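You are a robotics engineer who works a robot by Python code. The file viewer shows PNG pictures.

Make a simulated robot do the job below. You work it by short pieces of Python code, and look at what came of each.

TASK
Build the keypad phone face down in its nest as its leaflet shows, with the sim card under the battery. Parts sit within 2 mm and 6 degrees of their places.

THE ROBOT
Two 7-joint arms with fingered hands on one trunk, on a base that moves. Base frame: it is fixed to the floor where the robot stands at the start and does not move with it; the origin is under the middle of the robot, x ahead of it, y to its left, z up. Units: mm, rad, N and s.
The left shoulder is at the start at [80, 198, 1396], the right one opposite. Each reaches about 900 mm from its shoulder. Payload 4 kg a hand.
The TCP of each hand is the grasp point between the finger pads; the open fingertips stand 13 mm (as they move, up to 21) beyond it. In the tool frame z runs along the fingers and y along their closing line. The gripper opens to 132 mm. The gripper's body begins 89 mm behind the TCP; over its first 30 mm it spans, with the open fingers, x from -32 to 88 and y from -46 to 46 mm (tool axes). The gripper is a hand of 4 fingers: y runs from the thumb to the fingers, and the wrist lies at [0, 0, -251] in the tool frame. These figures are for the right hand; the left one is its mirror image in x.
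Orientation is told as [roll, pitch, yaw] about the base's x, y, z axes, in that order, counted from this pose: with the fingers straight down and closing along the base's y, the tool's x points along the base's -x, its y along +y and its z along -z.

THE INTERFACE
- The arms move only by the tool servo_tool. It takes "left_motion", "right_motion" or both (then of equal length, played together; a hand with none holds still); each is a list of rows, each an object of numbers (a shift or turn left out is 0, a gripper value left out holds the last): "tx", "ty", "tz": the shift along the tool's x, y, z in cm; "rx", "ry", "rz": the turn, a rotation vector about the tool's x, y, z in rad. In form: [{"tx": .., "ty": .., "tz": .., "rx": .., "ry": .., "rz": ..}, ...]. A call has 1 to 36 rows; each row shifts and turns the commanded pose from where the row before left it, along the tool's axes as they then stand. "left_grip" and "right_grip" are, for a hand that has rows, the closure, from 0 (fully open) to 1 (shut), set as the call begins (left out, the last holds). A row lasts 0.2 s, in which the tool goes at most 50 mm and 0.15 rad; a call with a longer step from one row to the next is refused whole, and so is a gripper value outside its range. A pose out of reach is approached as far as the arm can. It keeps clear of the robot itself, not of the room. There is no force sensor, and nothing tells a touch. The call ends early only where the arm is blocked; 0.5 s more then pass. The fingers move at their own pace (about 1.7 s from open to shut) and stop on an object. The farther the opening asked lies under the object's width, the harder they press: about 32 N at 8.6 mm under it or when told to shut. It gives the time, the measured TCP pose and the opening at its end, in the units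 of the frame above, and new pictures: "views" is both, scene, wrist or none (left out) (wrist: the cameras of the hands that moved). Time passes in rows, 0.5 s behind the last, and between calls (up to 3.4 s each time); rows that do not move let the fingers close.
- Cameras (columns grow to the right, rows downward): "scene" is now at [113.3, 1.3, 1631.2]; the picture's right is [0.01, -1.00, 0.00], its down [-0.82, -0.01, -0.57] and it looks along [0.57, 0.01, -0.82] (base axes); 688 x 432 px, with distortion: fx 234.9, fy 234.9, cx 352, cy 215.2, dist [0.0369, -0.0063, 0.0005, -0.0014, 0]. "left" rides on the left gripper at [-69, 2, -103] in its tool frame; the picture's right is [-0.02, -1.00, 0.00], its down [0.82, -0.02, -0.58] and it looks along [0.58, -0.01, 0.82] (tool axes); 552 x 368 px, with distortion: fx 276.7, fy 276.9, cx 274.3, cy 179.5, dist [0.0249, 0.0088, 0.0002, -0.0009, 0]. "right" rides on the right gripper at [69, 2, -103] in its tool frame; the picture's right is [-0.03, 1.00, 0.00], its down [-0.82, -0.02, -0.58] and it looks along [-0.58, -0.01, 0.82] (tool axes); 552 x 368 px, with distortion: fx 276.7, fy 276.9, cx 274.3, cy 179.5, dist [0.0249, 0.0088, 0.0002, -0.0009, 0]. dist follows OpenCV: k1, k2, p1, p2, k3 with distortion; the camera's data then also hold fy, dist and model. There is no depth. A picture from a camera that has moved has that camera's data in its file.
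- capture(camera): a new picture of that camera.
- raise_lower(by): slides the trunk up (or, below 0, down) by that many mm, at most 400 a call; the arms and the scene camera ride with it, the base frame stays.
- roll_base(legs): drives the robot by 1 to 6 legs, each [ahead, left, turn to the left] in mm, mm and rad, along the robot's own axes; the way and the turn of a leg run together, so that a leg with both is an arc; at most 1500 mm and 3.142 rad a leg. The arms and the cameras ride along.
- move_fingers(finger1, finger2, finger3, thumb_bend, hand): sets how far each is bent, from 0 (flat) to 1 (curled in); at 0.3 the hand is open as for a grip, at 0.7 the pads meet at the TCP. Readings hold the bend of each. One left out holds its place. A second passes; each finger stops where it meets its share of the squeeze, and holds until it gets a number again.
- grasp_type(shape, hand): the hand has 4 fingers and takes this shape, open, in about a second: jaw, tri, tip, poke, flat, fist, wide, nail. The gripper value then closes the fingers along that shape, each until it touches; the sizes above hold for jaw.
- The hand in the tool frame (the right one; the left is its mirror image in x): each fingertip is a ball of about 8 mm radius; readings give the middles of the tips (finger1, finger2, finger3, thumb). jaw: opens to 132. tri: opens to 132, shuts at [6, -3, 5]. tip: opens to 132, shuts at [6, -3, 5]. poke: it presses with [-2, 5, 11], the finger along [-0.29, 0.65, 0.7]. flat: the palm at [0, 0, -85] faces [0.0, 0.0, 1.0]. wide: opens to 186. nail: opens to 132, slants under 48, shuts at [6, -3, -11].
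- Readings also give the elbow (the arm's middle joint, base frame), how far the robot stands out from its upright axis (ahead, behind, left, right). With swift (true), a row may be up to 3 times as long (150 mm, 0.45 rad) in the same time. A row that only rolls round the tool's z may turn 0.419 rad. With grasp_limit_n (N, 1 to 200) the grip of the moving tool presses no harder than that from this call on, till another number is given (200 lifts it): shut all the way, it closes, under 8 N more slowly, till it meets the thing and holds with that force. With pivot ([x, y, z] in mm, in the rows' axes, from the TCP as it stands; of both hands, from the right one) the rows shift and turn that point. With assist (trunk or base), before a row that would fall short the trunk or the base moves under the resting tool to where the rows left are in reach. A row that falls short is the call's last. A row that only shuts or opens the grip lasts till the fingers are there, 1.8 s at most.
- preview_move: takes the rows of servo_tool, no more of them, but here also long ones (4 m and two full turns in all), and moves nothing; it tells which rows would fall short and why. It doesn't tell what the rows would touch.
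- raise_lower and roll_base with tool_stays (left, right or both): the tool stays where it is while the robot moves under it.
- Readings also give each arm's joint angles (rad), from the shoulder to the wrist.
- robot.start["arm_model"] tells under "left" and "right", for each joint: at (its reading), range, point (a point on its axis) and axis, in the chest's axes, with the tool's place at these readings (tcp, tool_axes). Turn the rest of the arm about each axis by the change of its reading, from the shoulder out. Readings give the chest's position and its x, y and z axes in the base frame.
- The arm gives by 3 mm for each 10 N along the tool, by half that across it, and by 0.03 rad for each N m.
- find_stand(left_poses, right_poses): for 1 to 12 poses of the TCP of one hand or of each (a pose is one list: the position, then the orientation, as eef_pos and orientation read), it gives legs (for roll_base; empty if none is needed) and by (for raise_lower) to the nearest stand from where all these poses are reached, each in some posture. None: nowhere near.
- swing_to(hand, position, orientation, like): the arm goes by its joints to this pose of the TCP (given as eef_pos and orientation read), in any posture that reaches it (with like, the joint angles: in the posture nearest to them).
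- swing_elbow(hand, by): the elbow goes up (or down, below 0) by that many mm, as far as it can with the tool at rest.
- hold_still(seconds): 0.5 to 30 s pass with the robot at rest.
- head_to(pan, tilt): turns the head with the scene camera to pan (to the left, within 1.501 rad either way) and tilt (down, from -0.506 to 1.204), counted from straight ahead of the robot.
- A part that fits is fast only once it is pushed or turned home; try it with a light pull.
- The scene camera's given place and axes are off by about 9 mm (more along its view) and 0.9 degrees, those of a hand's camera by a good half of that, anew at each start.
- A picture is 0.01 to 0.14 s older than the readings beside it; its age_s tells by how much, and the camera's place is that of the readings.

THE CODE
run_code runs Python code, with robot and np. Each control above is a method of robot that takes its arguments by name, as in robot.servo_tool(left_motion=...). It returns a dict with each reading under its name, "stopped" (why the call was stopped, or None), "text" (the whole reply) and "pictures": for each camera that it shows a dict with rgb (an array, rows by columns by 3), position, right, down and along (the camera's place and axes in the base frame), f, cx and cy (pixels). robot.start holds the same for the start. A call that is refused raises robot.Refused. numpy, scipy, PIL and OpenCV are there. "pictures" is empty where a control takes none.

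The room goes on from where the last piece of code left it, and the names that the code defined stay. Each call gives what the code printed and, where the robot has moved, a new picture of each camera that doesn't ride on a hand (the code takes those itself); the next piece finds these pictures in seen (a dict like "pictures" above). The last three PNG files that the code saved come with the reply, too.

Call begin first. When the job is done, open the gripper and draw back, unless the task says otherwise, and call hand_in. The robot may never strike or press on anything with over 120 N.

Request:
begin()

```text
The code runs in /workdir/runs/start0.
clock: 0.0
left_eef_pos: [398.1, 228.7, 987.4]
left_orientation: [0.0, 0.001, 0.001]
left_width: 132.1
left_shape: jaw
left_bend: [0.3, 0.3, 0.3, 0.3]
left_fingertips: [[-18.0, 74.4, 4.8], [17.3, 73.8, 4.8], [18.1, -73.7, 4.8], [-17.9, -74.1, 5.3]]
left_joint angles: [0.094, -0.693, 1.344, 1.312, 1.042, -2.573, 2.517]
left_elbow: [102.4, 200.2, 1155.8]
right_eef_pos: [359.0, -149.8, 1052.7]
right_orientation: [-0.001, 0.0, 0.001]
right_width: 131.9
right_shape: jaw
right_bend: [0.3, 0.3, 0.3, 0.3]
right_fingertips: [[17.6, 74.2, 5.1], [-18.1, 74.0, 5.0], [-17.9, -73.9, 5.0], [18.0, -74.3, 4.6]]
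right_joint angles: [-0.173, -0.969, 1.655, 1.375, 1.847, 2.861, 0.449]
right_elbow: [74.1, -200.3, 1193.1]
trunk travel left (down, up): [-806.0, 34.0]
robot x, y, heading: [1.8, -1.6, -0.003]
stands out: [493.0, 275.0, 311.0, 283.0]
chest position: [1.9, -0.8, 1395.2]
chest axes: [[1.0, 0.0, -0.001], [0.0, 1.0, -0.0001], [0.001, 0.0001, 1.0]]
head pan, tilt: [0.014, 0.969]
at 0 s; pictures: scene
```

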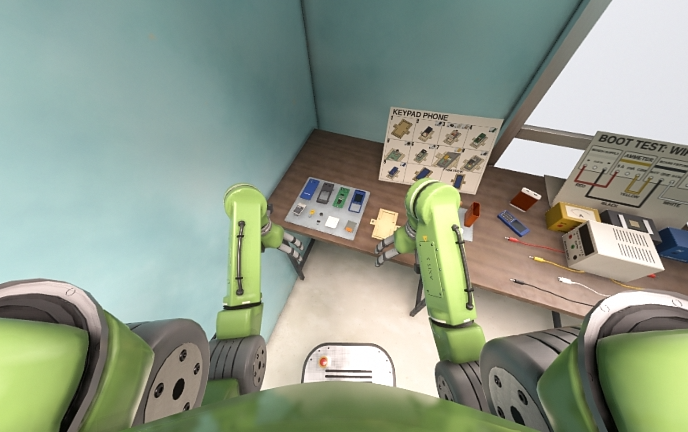

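```python
from PIL import Image
import cv2, os
print(robot.start.keys())
print(robot.start['arm_model'])
def save(p,name,scale=1,crop=None):
    im=Image.fromarray(np.asarray(p['rgb']).astype(np.uint8))
    if crop: im=im.crop(crop)
    if scale!=1: im=im.resize((int(im.width*scale),int(im.height*scale)),Image.LANCZOS)
    im.save(name)
r=robot.capture(camera='scene'); p=r['pictures']['scene']; print({k:v for k,v in p.items() if k!='rgb'})
save(p,'s.png',4,(260,90,560,280))
r=robot.capture(camera='left'); save(r['pictures']['left'],'l.png',2)
r=robot.capture(camera='right'); save(r['pictures']['right'],'r.png',2)
print(r['text'])
```

```text
dict_keys(['stopped', 'text', 'clock', 'left_eef_pos', 'left_orientation', 'left_width', 'left_shape', 'left_bend', 'left_fingertips', 'left_joint angles', 'left_elbow', 'right_eef_pos', 'right_orientation', 'right_width', 'right_shape', 'right_bend', 'right_fingertips', 'right_joint angles', 'right_elbow', 'trunk travel left (down, up)', 'robot x, y, heading', 'stands out', 'chest position', 'chest axes', 'head pan, tilt', 'pictures', 'arm_model'])
{'left': {'at': [0.09512, -0.69324, 1.34425, 1.31266, 1.04144, -2.57331, 2.51729], 'range': [[-1.8675, 1.8675], [-1.15192, 2.16421], [-0.45379, 1.65806], [0.03491, 2.56563], [-2.86234, 2.86234], [-2.86234, 2.86234], [-3.00197, 3.00197]], 'point': [[78.5, 197.4, 100.3], [78.6, 197.4, 0.2], [-28.1, 187.2, -129.0], [101.9, 199.6, -240.7], [205.4, 209.5, -236.5], [396.1, 227.7, -156.9], [396.3, 227.7, -226.9]], 'axis': [[-0.001, -0.0001, 1.0], [0.0949, -0.9955, 0.0], [0.0949, -0.9955, 0.0], [0.0949, -0.9955, 0.0], [-0.9193, -0.0876, -0.3838], [-0.7038, -0.5064, 0.4982], [-0.0021, -0.001, 1.0]], 'slides': [False, False, False, False, False, False, False], 'tcp': [396.6, 227.9, -408.2], 'tool_axes':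 [[-1.0, 0.0004, -0.0021], [0.0004, 1.0, 0.001], [0.0021, 0.001, -1.0]]}, 'right': {'at': [-0.17296, -0.96918, 1.65527, 1.37462, 1.84708, 2.86007, 0.44925], 'range': [[-1.8675, 1.8675], [-1.15192, 2.16421], [-0.45379, 1.65806], [0.03491, 2.56563], [-2.86234, 2.86234], [-2.86234, 2.86234], [-3.00197, 3.00197]], 'point': [[78.5, -197.7, 100.2], [78.6, -197.7, 0.2], [-57.7, -221.5, -95.0], [74.7, -198.4, -202.0], [176.3, -180.6, -187.7], [356.5, -149.1, -89.9], [356.6, -149.1, -159.9]], 'axis': [[0.001, 0.0001, -1.0], [0.172, -0.9851, 0.0001], [0.172, -0.9851, 0.0001], [0.172, -0.9851, 0.0001], [0.8687, 0.1517, 0.4715], [0.7808, 0.3761, -0.4989], [0.0015, 0.0004, -1.0]], 'slides': [False, False, False, False, False, False, False], 'tcp': [356.9, -149.1, -341.2], 'tool_axes': [[-1.0, 0.0001, -0.0015], [0.0002, 1.0, 0.0003], [0.0015, 0.0004, -1.0]]}}
{'position': array([1.1330e+02, 1.3000e+00, 1.6312e+03]), 'right': array([ 1.450e-02, -9.999e-01,  1.000e-04]), 'down': array([-0.8241, -0.012 , -0.5663]), 'along': array([ 0.5662,  0.0081, -0.8242]), 'f': 234.9, 'cx': 352.0, 'cy': 215.2, 'fy': 234.9, 'dist': array([ 0.0369, -0.0063,  0.0005, -0.0014,  0.    ]), 'model': 'radial', 'age_s': 0.053}
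taken
at 0 s; pictures: s.png, l.png, r.png
```

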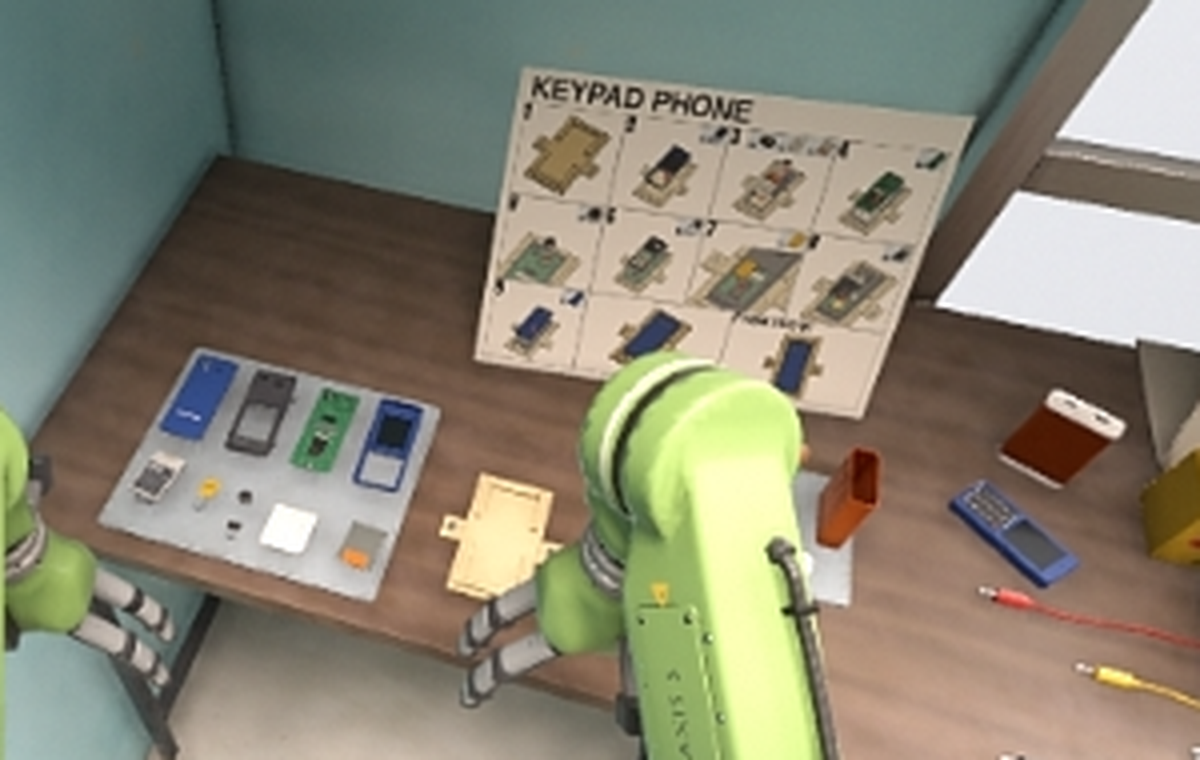

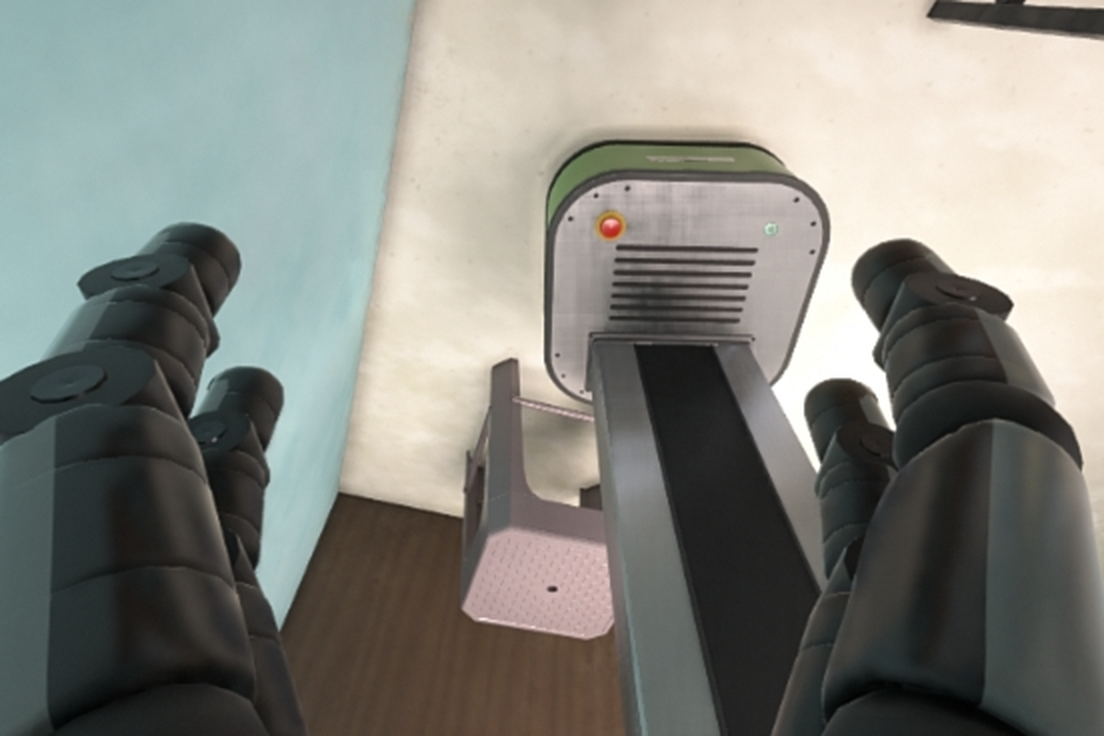

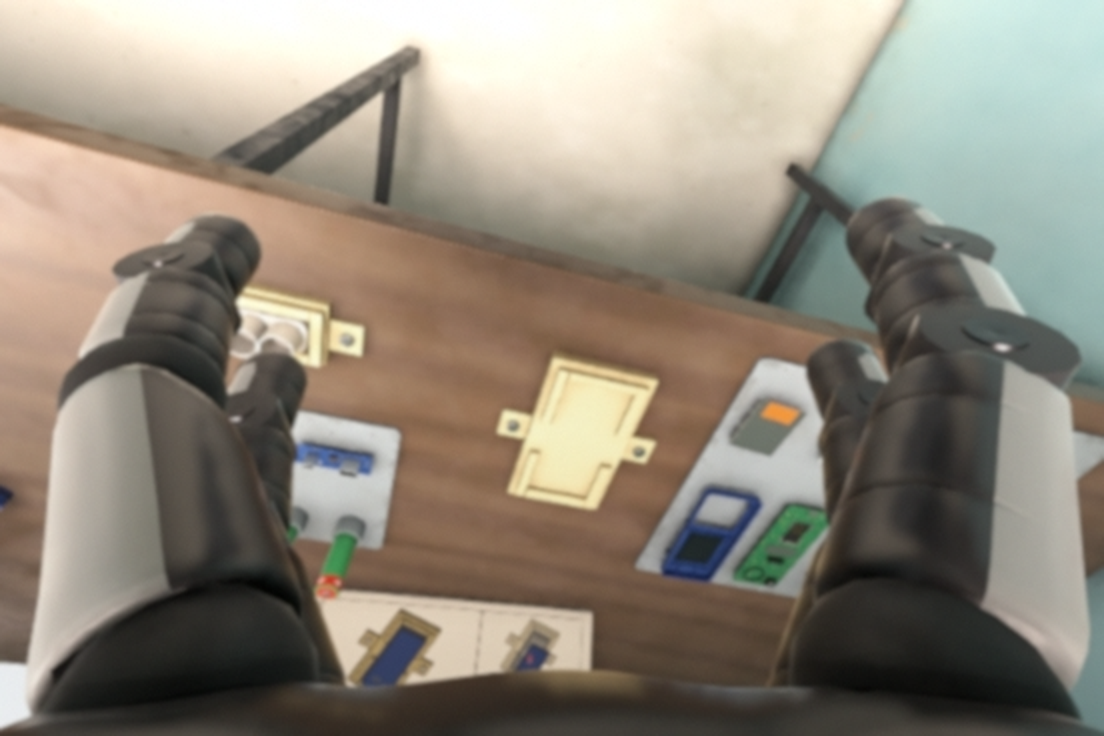

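```python
from scipy.spatial.transform import Rotation as Rot
from scipy.optimize import least_squares
import pickle, time
np.set_printoptions(precision=2,suppress=True,linewidth=160)
R0=np.diag([-1.,1.,-1.])
def RofO(o): return Rot.from_euler('xyz',o).as_matrix()@R0
def OofR(R): return Rot.from_matrix(R@R0.T).as_euler('xyz')
def K(p): return np.array([[p['f'],0,p['cx']],[0,p.get('fy',p['f']),p['cy']],[0,0,1.]])
def Rc(p):
    M=np.array([p['right'],p['down'],p['along']],float).T
    U,_,V=np.linalg.svd(M); return U@V
def ray(p,uv):
    x=cv2.undistortPoints(np.array([[uv]],float),K(p),np.array(p['dist'],float))[0,0]
    d=Rc(p)@np.array([x[0],x[1],1.]); return np.array(p['position'],float),d/np.linalg.norm(d)
def onz(p,uv,z):
    o,d=ray(p,uv); return o+d*(z-o[2])/d[2]
def proj(p,P):
    P=np.atleast_2d(np.array(P,float)); X=(P-np.array(p['position']))@Rc(p)
    uv,_=cv2.projectPoints(X,np.zeros(3),np.zeros(3),K(p),np.array(p['dist'],float)); return uv[:,0]
def tri(obs):
    A=np.zeros((3,3));b=np.zeros(3);rs=[]
    for p,uv in obs:
        o,d=ray(p,uv);M=np.eye(3)-np.outer(d,d);A+=M;b+=M@o;rs.append((o,M))
    X=np.linalg.solve(A,b); return X,[round(float(np.linalg.norm(M@(X-o))),2) for o,M in rs]
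ps=robot.capture(camera='scene')['pictures']['scene']; pr=r['pictures']['right']
def S(u,v): return (260+u/4-0.5+0.125,90+v/4-0.5+0.125)
for a,b in [((452,524),(638,451)),((483,474),(597,509)),((553,492),(508,493)),((439,407),(636,569)),((474,360),(592,611))]:
    print(tri([(ps,S(*a)),(pr,(b[0]/2,b[1]/2))]))
```

```text
(array([663.31, -76.4 , 786.  ]), [4.17, 4.17])
(array([ 721.43, -112.86,  801.83]), [1.42, 1.42])
(array([ 713.86, -195.72,  783.46]), [3.3, 3.3])
(array([816.25, -68.4 , 802.97]), [0.12, 0.12])
(array([ 887.62, -112.98,  806.37]), [1.29, 1.29])
at 0 s; pictures: none, as the robot has not moved
```

```python
def ortho(p,z,c,size,res,yaw=0.):
    # top view; image up = +x(rotated by yaw), image right = -y
    W,H=int(size[0]/res),int(size[1]/res)
    u,v=np.meshgrid(np.arange(W),np.arange(H))
    a=-(v-H/2)*res; b=-(u-W/2)*res
    X=c[0]+a*np.cos(yaw)-b*np.sin(yaw); Y=c[1]+a*np.sin(yaw)+b*np.cos(yaw)
    P=np.stack([X,Y,np.full_like(X,z)],-1).reshape(-1,3)
    Q=(P-np.array(p['position']))@Rc(p)
    x=Q[:,0]/Q[:,2];y=Q[:,1]/Q[:,2];k1,k2,p1,p2,k3=p['dist'];r2=x*x+y*y
    f=1+k1*r2+k2*r2*r2
    xd=x*f+2*p1*x*y+p2*(r2+2*x*x); yd=y*f+p1*(r2+2*y*y)+2*p2*x*y
    mu=(xd*p['f']+p['cx']); mv=(yd*p.get('fy',p['f'])+p['cy']); mu[(Q[:,2]<0)|(r2>4)]=-99
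    return cv2.remap(np.asarray(p['rgb']).astype(np.uint8),mu.reshape(H,W).astype(np.float32),mv.reshape(H,W).astype(np.float32),cv2.INTER_CUBIC)
o=ortho(ps,795,(650,-100),(1400,1000),1.25)
for y in range(-800,601,100):
    u=int(o.shape[1]/2-(y+100)/1.25); cv2.line(o,(u,0),(u,10),(255,0,0)); cv2.putText(o,str(y),(u,22),0,0.4,(255,0,0))
for x in range(200,1101,100):
    v=int(o.shape[0]/2-(x-650)/1.25); cv2.line(o,(0,v),(10,v),(255,0,0)); cv2.putText(o,str(x),(12,v),0,0.4,(255,0,0))
Image.fromarray(o).save('o.png')
for uv in [(217,157),(30,440),(215,590),(600,700),(930,300)]: print(onz(ps,S(*uv),795))
for uv in [(0,125),(400,225),(850,342)]: print(onz(pr,(uv[0]/2,uv[1]/2),795))
```

```text
[1285.18  236.51  795.  ]
[767.29 392.31 795.  ]
[577.74 164.4  795.  ]
[ 465.36 -210.68  795.  ]
[1005.14 -687.44  795.  ]
[ 365.16 -476.44  795.  ]
[ 431.22 -251.78  795.  ]
[536.25  81.18 795.  ]
at 0 s; pictures: o.png
```

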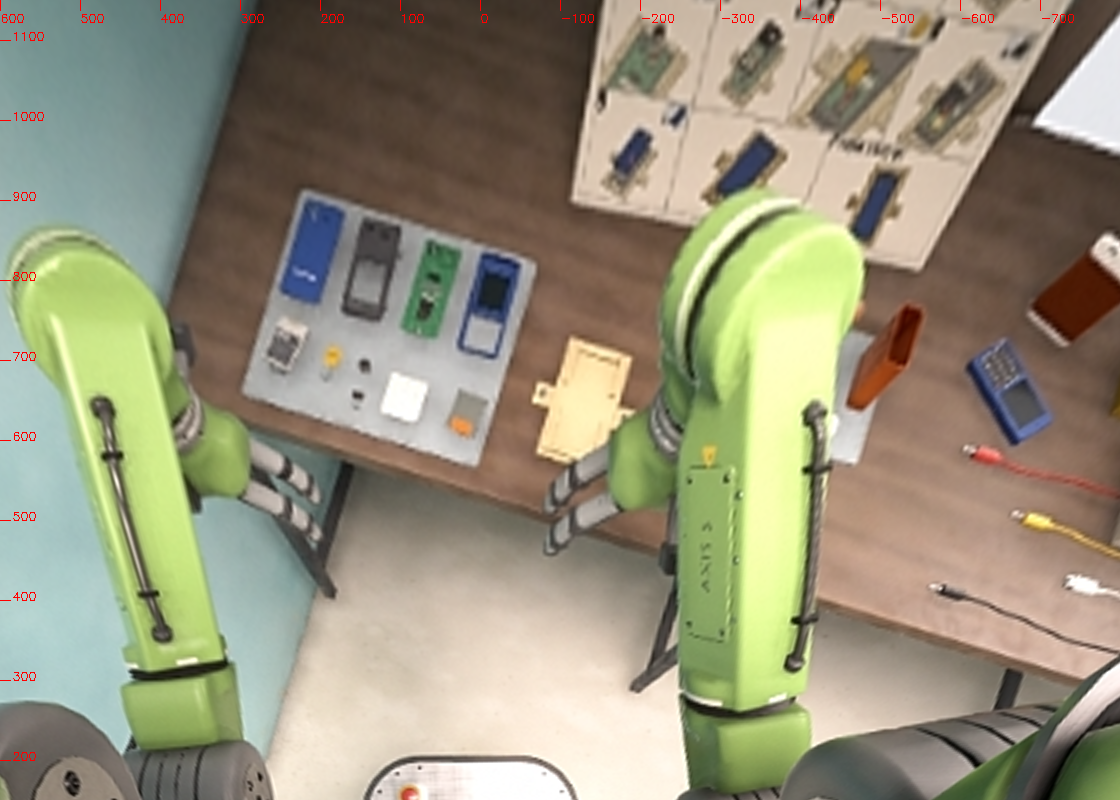

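```python
r=robot.roll_base(legs=[[0,0,-0.29],[150,0,0]])
print(r['text'])
```

```text
clock: 3.1
left_eef_pos: [591.8, 65.1, 986.7]
left_orientation: [0.001, 0.002, -0.288]
left_width: 132.1
left_shape: jaw
left_bend: [0.3, 0.3, 0.3, 0.3]
left_fingertips: [[-18.0, 74.4, 4.8], [17.3, 73.8, 4.8], [18.1, -73.7, 4.8], [-17.9, -74.1, 5.3]]
left_joint angles: [0.094, -0.693, 1.346, 1.311, 1.042, -2.574, 2.519]
left_elbow: [301.0, 119.8, 1154.7]
right_eef_pos: [448.4, -286.5, 1053.6]
right_orientation: [0.001, 0.0, -0.285]
right_width: 131.9
right_shape: jaw
right_bend: [0.3, 0.3, 0.3, 0.3]
right_fingertips: [[17.6, 74.2, 5.1], [-18.1, 74.0, 5.0], [-17.9, -73.9, 5.0], [18.0, -74.3, 4.6]]
right_joint angles: [-0.173, -0.97, 1.658, 1.372, 1.847, 2.861, 0.449]
right_elbow: [161.5, -254.0, 1192.6]
trunk travel left (down, up): [-806.0, 34.0]
robot x, y, heading: [142.5, -42.3, -0.282]
stands out: [494.0, 275.0, 311.0, 283.0]
chest position: [147.1, -42.7, 1395.3]
chest axes: [[0.9596, -0.2813, -0.002], [0.2813, 0.9596, -0.0001], [0.0019, -0.0005, 1.0]]
head pan, tilt: [0.014, 0.969]
at 3 s; pictures: scene
```

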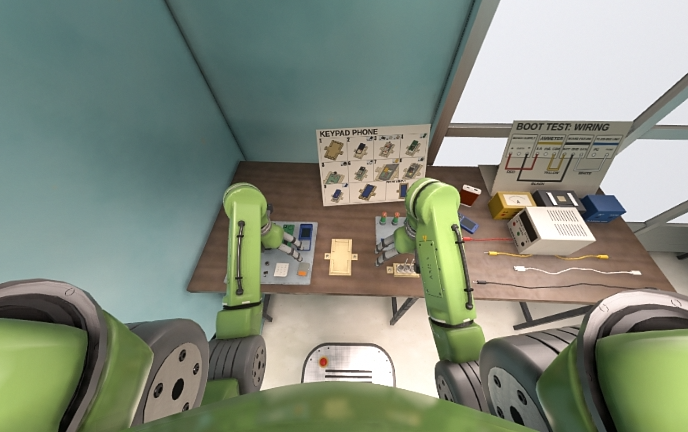

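```python
TY=-0.29; TO=np.array([650.,-130.,0.]); RT=Rot.from_euler('z',TY).as_matrix()
def b2t(P): return (np.array(P,float)-TO)@RT
def t2b(P): return RT@np.array(P,float)+TO
def picT(p):
    q=dict(p); q['position']=b2t(p['position'])
    for k in ('right','down','along'): q[k]=RT.T@np.array(p[k])
    return q
last=r
def pose(h,r=None):
    r=r or last
    return b2t(r[h+'_eef_pos']), RT.T@RofO(r[h+'_orientation'])
AM=robot.start['arm_model']
def fk(h,q,r=None,allp=False):
    r=r or last; m=AM[h]
    R=np.eye(3);t=np.zeros(3);pts=[]
    for i in range(7):
        a=np.array(m['axis'][i]);a/=np.linalg.norm(a);p=np.array(m['point'][i])
        pts.append(R@p+t)
        Ri=Rot.from_rotvec(a*(q[i]-m['at'][i])).as_matrix()
        t=t+R@(p-Ri@p);R=R@Ri
    P=R@np.array(m['tcp'])+t; Rt=R@np.array(m['tool_axes']).T
    C=np.array(r['chest axes']).T; c=np.array(r['chest position'])
    if allp: return [b2t(C@x+c) for x in pts]
    return b2t(C@P+c), RT.T@C@Rt
def ik(h,P,R,q0,dz=0):
    lo,hi=np.array(AM[h]['range']).T
    q0=np.clip(q0,lo+0.02,hi-0.02)
    def f(q):
        p,Rr=fk(h,q); return np.r_[(p+[0,0,dz]-P)/100,Rot.from_matrix(Rr@R.T).as_rotvec()*2,(q-q0)*0.003]
    s=least_squares(f,q0,bounds=(lo+0.01,hi-0.01)); return s.x,np.linalg.norm(s.fun[:6])
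def Rd(yaw=0,pitch=0,roll=0): return RofO([roll,pitch,yaw])
print(pose('left'),fk('left',r['left_joint angles']))
print(b2t(r['chest position']))
q=np.array(r['left_joint angles'])
for sg in (1,-1):
    q=np.array(r['left_joint angles'])
    for y in np.arange(0,6.3,0.4)*sg:
        q,e=ik('left',np.array([-60,100,1000.]),Rd(y),q); print(round(y,1),q,round(e,3))
```

```text
(array([-111.56,  170.31,  986.7 ]), array([[-1., -0., -0.],
       [-0.,  1.,  0.],
       [ 0.,  0., -1.]])) (array([-111.91,  169.3 ,  986.62]), array([[-1., -0.,  0.],
       [-0.,  1.,  0.],
       [-0.,  0., -1.]]))
[-506.86  -60.15 1395.3 ]
0.0 [-0.11 -0.48  1.37  1.07  1.04 -2.57  2.71] 0.0
0.4 [-0.11 -0.57  1.55  0.9   0.92 -2.41  2.99] 0.0
0.8 [-0.02 -0.74  1.65  0.9   0.79 -2.1   2.99] 0.419
1.2 [ 0.1  -0.95  1.65  1.06  0.77 -1.83  2.99] 0.897
1.6 [ 0.24 -1.14  1.65  1.14  0.83 -1.57  2.99] 1.334
2.0 [ 0.37 -1.14  1.65  1.    0.96 -1.39  2.99] 1.756
2.4 [ 0.43 -1.14  1.65  0.81  1.13 -1.14  2.99] 2.137
2.8 [ 0.25 -1.14  1.65  0.57  1.41 -0.58  2.99] 2.412
3.2 [-0.11 -0.6   1.65  0.8   2.28  2.34  0.86] 0.0
3.6 [-0.11 -0.58  1.58  0.87  2.24  2.39  1.23] 0.0
4.0 [-0.11 -0.55  1.51  0.94  2.2   2.45  1.58] 0.0
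4.4 [-0.11 -0.51  1.44  1.01  2.15  2.51  1.94] 0.0
4.8 [-0.11 -0.48  1.36  1.08  2.1   2.58  2.29] 0.0
5.2 [-0.11 -0.44  1.28  1.15  2.04  2.65  2.63] 0.0
5.6 [-0.11 -0.4   1.2   1.22  1.96  2.73  2.95] 0.0
6.0 [-0.03 -0.35  1.11  1.3   1.89  2.85  2.99] 0.439
-0.0 [-0.11 -0.48  1.37  1.07  1.04 -2.57  2.71] 0.0
-0.4 [-0.11 -0.44  1.29  1.14  1.1  -2.64  2.37] 0.0
-0.8 [-0.11 -0.4   1.21  1.21  1.17 -2.72  2.04] 0.0
-1.2 [-0.11 -0.36  1.13  1.28  1.25 -2.82  1.73] 0.0
-1.6 [-0.11 -0.35  1.1   1.3   1.29 -2.85  1.36] 0.0
-2.0 [-0.11 -0.35  1.1   1.3   1.29 -2.85  0.96] 0.0
-2.4 [-0.11 -0.35  1.1   1.3   1.29 -2.85  0.56] 0.0
-2.8 [-0.11 -0.35  1.1   1.3   1.29 -2.85  0.16] 0.0
-3.2 [-0.11 -0.35  1.1   1.3   1.29 -2.85 -0.24] 0.0
-3.6 [-0.11 -0.35  1.1   1.3   1.29 -2.85 -0.64] 0.0
-4.0 [-0.11 -0.35  1.1   1.3   1.29 -2.85 -1.04] 0.0
-4.4 [-0.11 -0.35  1.1   1.3   1.29 -2.85 -1.44] 0.0
-4.8 [-0.11 -0.35  1.1   1.3   1.29 -2.85 -1.84] 0.0
-5.2 [-0.11 -0.34  1.1   1.3   1.29 -2.85 -2.24] 0.0
-5.6 [-0.11 -0.34  1.1   1.3   1.29 -2.85 -2.64] 0.0
-6.0 [-0.12 -0.34  1.1   1.3   1.28 -2.85 -2.99] 0.085
at 3 s; pictures: none, as the robot has not moved
```

```python
CMD={}
LOG=[]
def sync(h): CMD[h]=pose(h)
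def mkrows(P0,R0_,P,R,step=40,rstep=0.13,rv=None,n=None):
    rv=Rot.from_matrix(R@R0_.T).as_rotvec() if rv is None else np.array(rv)
    n=n or int(max(1,np.ceil(np.linalg.norm(P-P0)/step),np.ceil(np.linalg.norm(rv)/rstep)))
    rows=[];Pp,Rp=P0,R0_
    for i in range(1,n+1):
        Pn=P0+(P-P0)*i/n;Rn=Rot.from_rotvec(rv*i/n).as_matrix()@R0_
        t=Rp.T@(Pn-Pp)/10;w=Rot.from_matrix(Rp.T@Rn).as_rotvec()
        rows.append(dict(tx=t[0],ty=t[1],tz=t[2],rx=w[0],ry=w[1],rz=w[2]));Pp,Rp=Pn,Rn
    return [{k:float(v) for k,v in x.items()} for x in rows]
def status(h='left'):
    P,R=pose(h); s=f"{h} P={P} rpy={np.round(OofR(R),3).tolist()} w={last[h+'_width']}"
    if h in CMD: s+=f" err={P-CMD[h][0]} rerr={np.round(Rot.from_matrix(R@CMD[h][1].T).as_rotvec(),3).tolist()}"
    s+=f" q={last[h+'_joint angles']} stop={last['stopped']}"
    print(s)
def go(P=None,R=None,h='left',step=40,rstep=0.13,rv=None,grip=None,lim=None,wait=0,quiet=False,**kw):
    global last
    P0,R0_=CMD[h]
    P=P0 if P is None else np.array(P,float)
    if rv is not None: R=Rot.from_rotvec(rv).as_matrix()@R0_
    R=R0_ if R is None else R
    rows=mkrows(P0,R0_,P,R,step,rstep,rv)+[{'tx':0}]*wait
    while rows:
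        a={h+'_motion':rows[:36]};rows=rows[36:]
        if grip is not None: a[h+'_grip']=float(grip)
        if lim is not None: a['grasp_limit_n']=lim
        last=robot.servo_tool(**a,**kw)
        if last['stopped']: print('STOPPED',last['stopped']); print(last['text'][:600]); break
    CMD[h]=(P,R); LOG.append((P,R,pose(h)))
    if not quiet: status(h)
    if last['stopped']: sync(h)
    return last
def cap(c='left'):
    rr=robot.capture(camera=c); p=picT(rr['pictures'][c]); p['rgb']=np.asarray(p['rgb']).astype(np.uint8)
    if c in('left','right'): p['tcp']=pose(c); p['cmd']=CMD.get(c); p['tips']=last[c+'_fingertips']
    return p
sync('left');sync('right')
go([-110,120,1020],rv=[0,0,-np.pi])
print(last['text'])
p=cap();save(p,'l.png',2)
```

```text
left P=[-108.89  118.72 1019.6 ] rpy=[0.001, 0.0, -3.135] w=132.1 err=[ 1.11 -1.28 -0.4 ] rerr=[-0.0, 0.002, 0.004] q=[-0.061, -0.6, 1.215, 1.438, 1.262, -2.822, -0.248] stop=None
clock: 9.2
left_eef_pos: [579.6, 14.9, 1019.6]
left_orientation: [0.001, 0.0, 2.858]
left_width: 132.1
left_shape: jaw
left_bend: [0.3, 0.3, 0.3, 0.3]
left_fingertips: [[-18.0, 74.4, 4.8], [17.3, 73.8, 4.8], [18.1, -73.7, 4.8], [-17.9, -74.1, 5.3]]
left_joint angles: [-0.061, -0.6, 1.215, 1.438, 1.262, -2.822, -0.248]
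left_elbow: [308.6, 113.4, 1161.4]
right_eef_pos: [448.0, -286.3, 1053.5]
right_orientation: [0.001, 0.0, -0.285]
right_width: 131.9
right_shape: jaw
right_bend: [0.3, 0.3, 0.3, 0.3]
right_fingertips: [[17.6, 74.2, 5.1], [-18.1, 74.0, 5.0], [-17.9, -73.9, 5.0], [18.0, -74.3, 4.6]]
right_joint angles: [-0.173, -0.906, 1.527, 1.428, 1.887, 2.819, 0.489]
right_elbow: [164.0, -251.4, 1196.4]
left joints allow a turn about the tool's z of: [2.793, -3.491]
trunk travel left (down, up): [-806.0, 34.0]
robot x, y, heading: [142.4, -42.3, -0.282]
stands out: [454.0, 275.0, 275.0, 282.0]
chest position: [146.6, -42.1, 1416.9]
chest axes: [[0.9596, -0.2813, -0.001], [0.2813, 0.9596, 0.0], [0.001, -0.0003, 1.0]]
head pan, tilt: [0.014, 0.969]
at 9 s; pictures: scene, l.png
```

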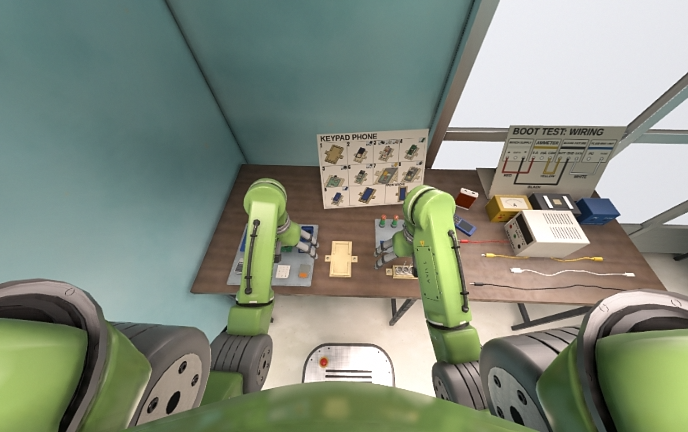

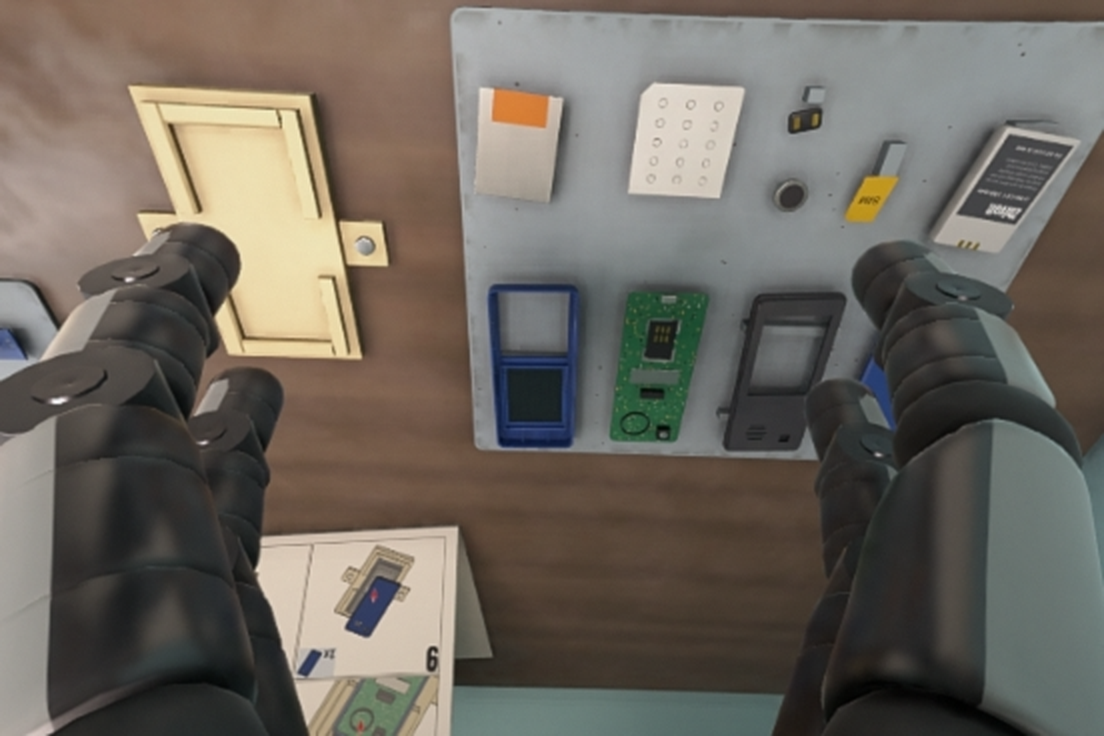

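```python
pl0=p
go([-230,-370,1060],h='right')
ps2=cap('scene'); ps1=picT(ps)
save(ps2,'s.png',5,(300,115,450,220))
print(onz(pl0,(229,263),795))
print(tri([(ps1,S(524,68)),(ps2,(317.5,135))]),tri([(ps1,S(974,117)),(ps2,(429,129))]),tri([(ps1,S(474,360)),(ps2,(324,208)),(pl0,(229,263))]))
```

```text
right P=[-189.43 -279.33 1058.1 ] rpy=[0.001, -0.0, 0.005] w=131.9 err=[40.57 90.67 -1.9 ] rerr=[0.0, 0.0, 0.0] q=[0.094, -1.114, 1.539, 1.62, 1.897, 2.806, 0.232] stop=None
[244.8   47.69 795.  ]
(array([ 344.13,   87.96, 1097.19]), [4.61, 4.61]) (array([ 366.35, -324.86, 1109.69]), [3.55, 3.55]) (array([172.52,  68.95, 859.18]), [9.0, 7.09, 10.89])
at 11 s; pictures: scene, s.png
```

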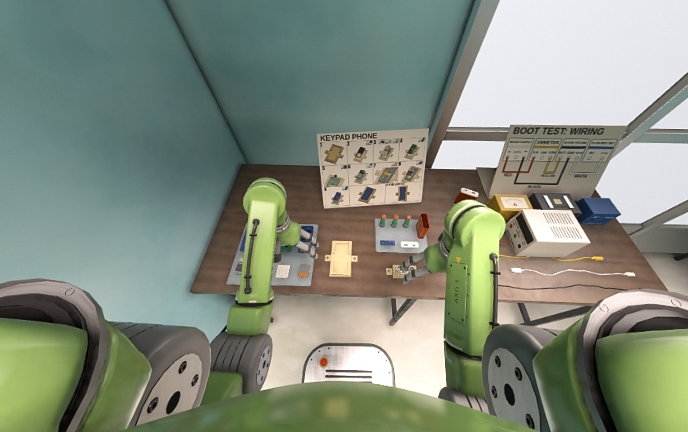

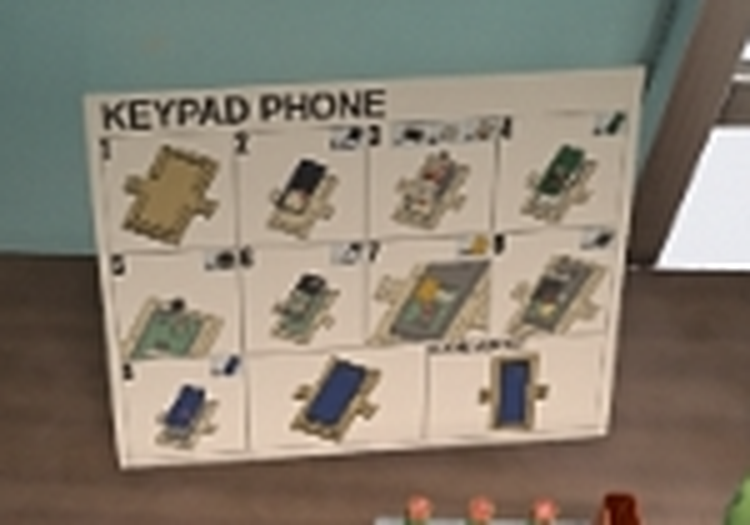

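```python
print(last['text'][:400])
sync('right')
last=robot.grasp_type(shape='wide',hand='left')
Rl=Rot.from_euler('y',-0.7).as_matrix()@Rd(np.pi)
print(ik('left',np.array([100,-60,1010.]),Rl,last['left_joint angles']))
go([40,0,1020],Rl)
p=cap();save(p,'l.png',2);pl1=p
```

```text
clock: 10.9
left_eef_pos: [579.5, 14.8, 1019.7]
left_orientation: [0.001, 0.0, 2.858]
left_width: 132.1
left_shape: jaw
left_bend: [0.3, 0.3, 0.3, 0.3]
left_fingertips: [[-18.0, 74.4, 4.8], [17.3, 73.8, 4.8], [18.1, -73.7, 4.8], [-17.9, -74.1, 5.3]]
left_joint angles: [-0.061, -0.606, 1.23, 1.431, 1.269, -2.829, -0.241]
left_elbow: [306.3, 114.1, 1161.6]
right_eef_pos: [388.6, -343.5, 1058.1]
righ
(array([-0.5 , -0.08,  0.74,  1.24,  0.12, -1.52, -0.64]), np.float64(1.54612091994417e-05))
left P=[  42.58    0.7  1020.6 ] rpy=[-0.003, 0.697, -3.136] w=185.5 err=[2.58 0.7  0.6 ] rerr=[0.002, 0.003, 0.007] q=[-0.428, -0.232, 0.581, 1.714, 0.244, -1.705, -0.674] stop=None
at 14 s; pictures: scene, l.png
```

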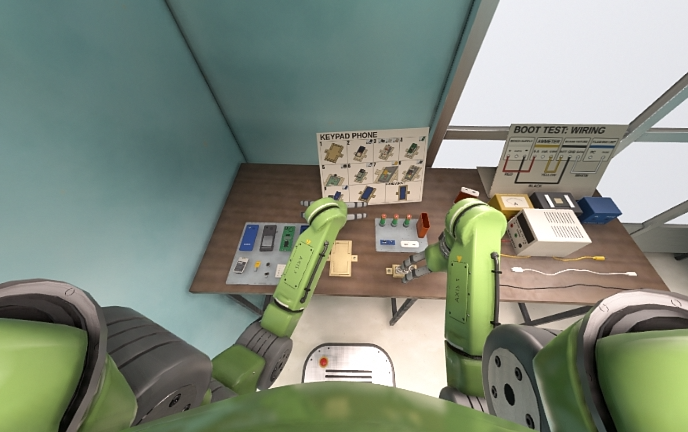

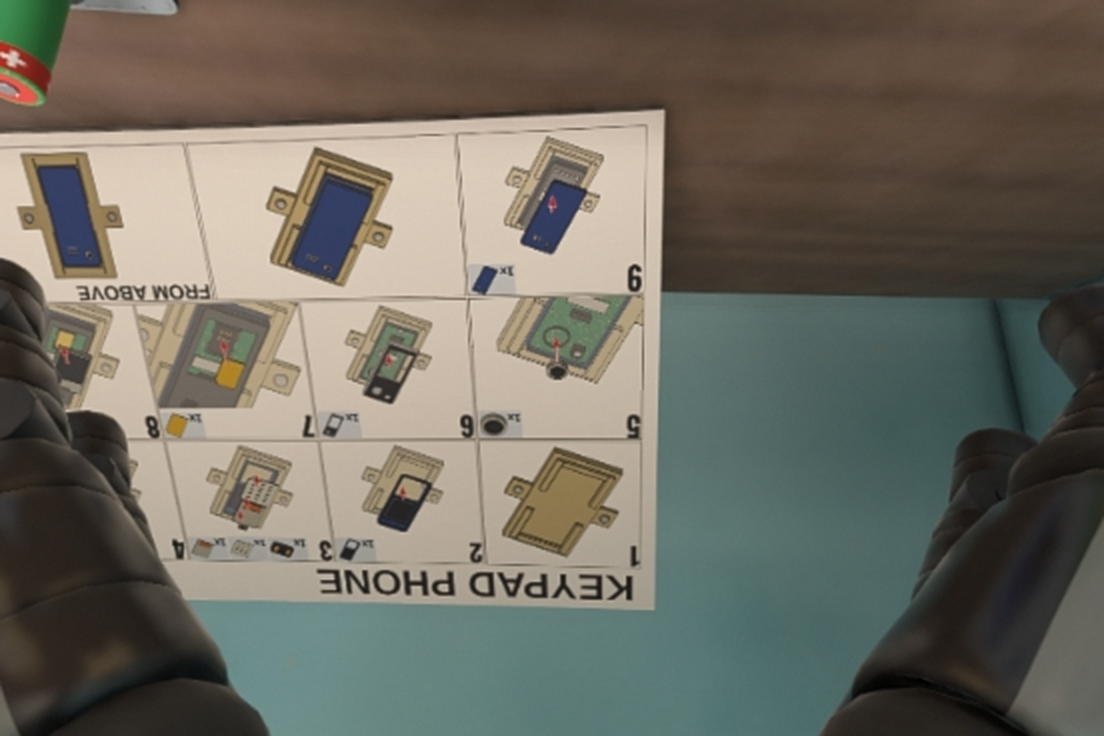

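```python
print(last['text'][-900:])
print(tri([(pl0,(229,263)),(pl1,(332,55))]))
go([110,-120,1030],Rl)
p=cap();save(p,'l.png',2);pl2=p
```

```text
102.2, -12.4], [17.5, 102.4, -12.1], [18.5, -102.3, -12.2], [-17.7, -100.6, -13.3]]
left_joint angles: [-0.428, -0.232, 0.581, 1.714, 0.244, -1.705, -0.674]
left_elbow: [317.2, 88.8, 1101.1]
right_eef_pos: [388.7, -343.9, 1058.0]
right_orientation: [0.001, 0.0, -0.285]
right_width: 131.9
right_shape: jaw
right_bend: [0.3, 0.3, 0.3, 0.3]
right_fingertips: [[17.6, 74.2, 5.1], [-18.1, 74.0, 5.0], [-17.9, -73.9, 5.0], [18.0, -74.3, 4.6]]
right_joint angles: [0.094, -1.129, 1.567, 1.611, 1.887, 2.817, 0.222]
right_elbow: [121.8, -234.7, 1203.5]
left joints allow a turn about the tool's z of: [2.269, -3.665]
trunk travel left (down, up): [-816.0, 24.0]
robot x, y, heading: [142.4, -42.3, -0.282]
stands out: [570.0, 275.0, 287.0, 303.0]
chest position: [146.6, -43.0, 1409.2]
chest axes: [[0.9596, -0.2813, -0.0009], [0.2813, 0.9596, 0.0003], [0.0008, -0.0005, 1.0]]
head pan, tilt: [0.014, 0.969]
(array([168.23,  60.29, 853.83]), [0.17, 0.17])
left P=[ 110.79 -118.78 1028.4 ] rpy=[-0.003, 0.699, -3.137] w=185.5 err=[ 0.79  1.22 -1.6 ] rerr=[0.002, 0.001, 0.006] q=[-0.602, 0.18, 0.496, 1.321, 0.131, -1.684, -0.51] stop=None
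at 16 s; pictures: scene, l.png
```

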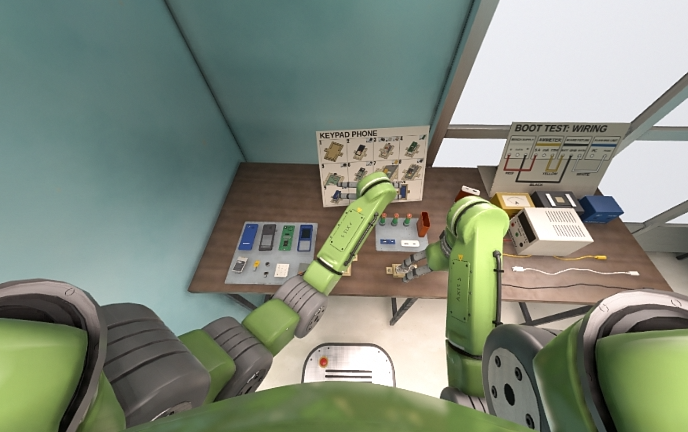

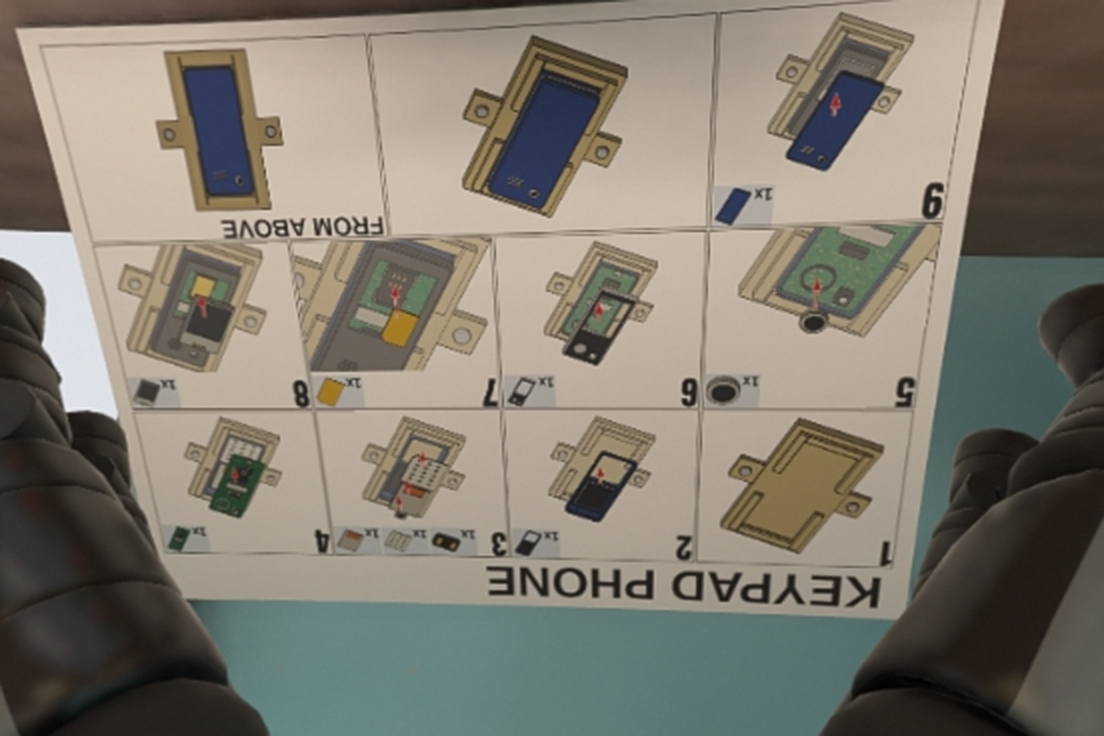

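```python
def H(u,v): return (u/2-0.25,v/2-0.25)
pts=[]
for a,b in [((655,609),(905,618)),((456,135),(718,13)),((186,143),(369,35)),((476,440),(700,410)),((315,438),(502,409)),((467,298),(707,230))]:
    X,e=tri([(pl1,H(*a)),(pl2,H(*b))]);pts.append(X);print(X,e)
pts=np.array(pts);c=pts.mean(0);n=np.linalg.svd(pts-c)[2][2];n=n*np.sign(n[2]);print(c,n,(pts-c)@n)
LC,LN=c,n
def onplane(p,uv,c,n):
    o,d=ray(p,uv);return o+d*((c-o)@n)/(d@n)
for nm,uv in dict(p1=(805,485),p2=(600,470),p3=(415,470),p4=(232,470),p5=(820,290),p6=(598,305),p7=(395,305),p8=(195,305),p9=(840,90),f=(545,125),g=(218,130)).items():
    X=onplane(pl2,H(*uv),c,n);print(nm,X,np.linalg.norm(X-pl2['position']))
print(pl2['position'],[(pose('left')[0]+pose('left')[1]@np.array(t)-c)@n for t in last['left_fingertips']])
```

```text
[ 308.78   75.81 1117.96] [0.17, 0.17]
[176.96 -49.48 865.37] [0.18, 0.18]
[ 193.62 -198.33  865.25] [0.25, 0.25]
[ 261.91  -40.24 1017.12] [0.06, 0.06]
[ 267.09 -139.1  1017.22] [0.43, 0.43]
[220.22 -44.9  940.77] [0.04, 0.04]
[238.1  -66.04 970.62] [-0.87 -0.07  0.48] [-1.1   1.66 -2.32 -0.31  2.29 -0.23]
p1 [ 276.19   15.17 1051.96] 316.9325894673089
p2 [ 281.42  -88.18 1046.1 ] 293.3284861335293
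p3 [ 289.83 -184.94 1046.99] 306.3516572967061
p4 [ 298.15 -283.05 1047.53] 347.7419306913355
p5 [229.11   8.97 965.44] 289.46050387582767
p6 [240.46 -93.11 970.88] 268.37882135818535
p7 [ 248.26 -191.9   970.37] 283.1956774790036
p8 [ 256.22 -291.45  970.03] 329.12554603541804
p9 [188.61   4.73 891.17] 291.99852959833856
f [ 203.72 -120.36  900.03] 269.26913310736603
g [ 215.79 -269.39  899.8 ] 315.73853559253007
[  -9.4  -121.67 1064.6 ] [np.float64(167.53003289020108), np.float64(154.41260080983594), np.float64(141.48108415871866), np.float64(155.0321042428419)]
at 16 s; pictures: none, as the robot has not moved
```

```python
CT=np.array([-69,2,-103.])
def campose(target,dist,R):
    ax=R@np.array([0.58,-0.01,0.82]);ax/=np.linalg.norm(ax)
    return np.array(target)-ax*dist-R@CT
Rl2=Rot.from_euler('y',-0.5).as_matrix()@Rd(np.pi)
def rect(p,c0,size=(220,170),res=0.2):
    ex=np.cross([0,0,1],LN);ex/=np.linalg.norm(ex);ey=np.cross(LN,ex)
    W,Hh=int(size[0]/res),int(size[1]/res);u,v=np.meshgrid(np.arange(W),np.arange(Hh))
    P=np.array(c0)+(u.reshape(-1,1)-W/2)*res*ex-(v.reshape(-1,1)-Hh/2)*res*ey
    uv=fproj(p,P).astype(np.float32)
    return cv2.remap(p['rgb'],uv[:,0].reshape(Hh,W),uv[:,1].reshape(Hh,W),cv2.INTER_LANCZOS4)
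def fproj(p,P):
    Q=(np.atleast_2d(P)-np.array(p['position']))@Rc(p)
    x=Q[:,0]/Q[:,2];y=Q[:,1]/Q[:,2];k1,k2,p1,p2,k3=p['dist'];r2=x*x+y*y
    f=1+k1*r2+k2*r2*r2
    return np.stack([(x*f+2*p1*x*y+p2*(r2+2*x*x))*p['f']+p['cx'],(y*f+p1*(r2+2*y*y)+2*p2*x*y)*p['fy']+p['cy']],1)
LP={}
for nm,t in dict(a=[284,-136,1046],b=[245,-142,970],c=[235,-40,968]).items():
    P=campose(t,178,Rl2);qq,e=ik('left',P,Rl2,last['left_joint angles']);print(P,e)
    if e<0.05:
        go(P,Rl2);LP[nm]=cap();Image.fromarray(rect(LP[nm],t,(230,120),0.18)).save(nm+'.png')
```

```text
[ 234.07 -135.77 1066.94] 1.6042836182815795e-05
left P=[ 236.9  -137.81 1070.2 ] rpy=[0.002, 0.503, -3.138] w=185.5 err=[ 2.83 -2.04  3.26] rerr=[-0.002, -0.003, 0.002] q=[-0.473, 0.922, 0.229, 0.621, 0.236, -1.573, -0.628] stop=None
[ 195.07 -141.77  990.94] 2.721920263310791e-06
left P=[ 198.21 -143.51  991.  ] rpy=[0.002, 0.505, -3.138] w=185.5 err=[ 3.15 -1.74  0.06] rerr=[-0.002, -0.005, 0.002] q=[-0.513, 0.719, 0.248, 0.726, 0.18, -1.487, -0.6] stop=None
[185.07 -39.77 988.94] 4.224004541707757e-06
left P=[187.   -38.43 987.6 ] rpy=[0.003, 0.503, -3.138] w=185.5 err=[ 1.93  1.34 -1.34] rerr=[-0.003, -0.003, 0.002] q=[-0.347, 0.433, 0.417, 0.974, 0.312, -1.607, -0.749] stop=None
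at 19 s; pictures: scene, a.png, b.png, c.png
```

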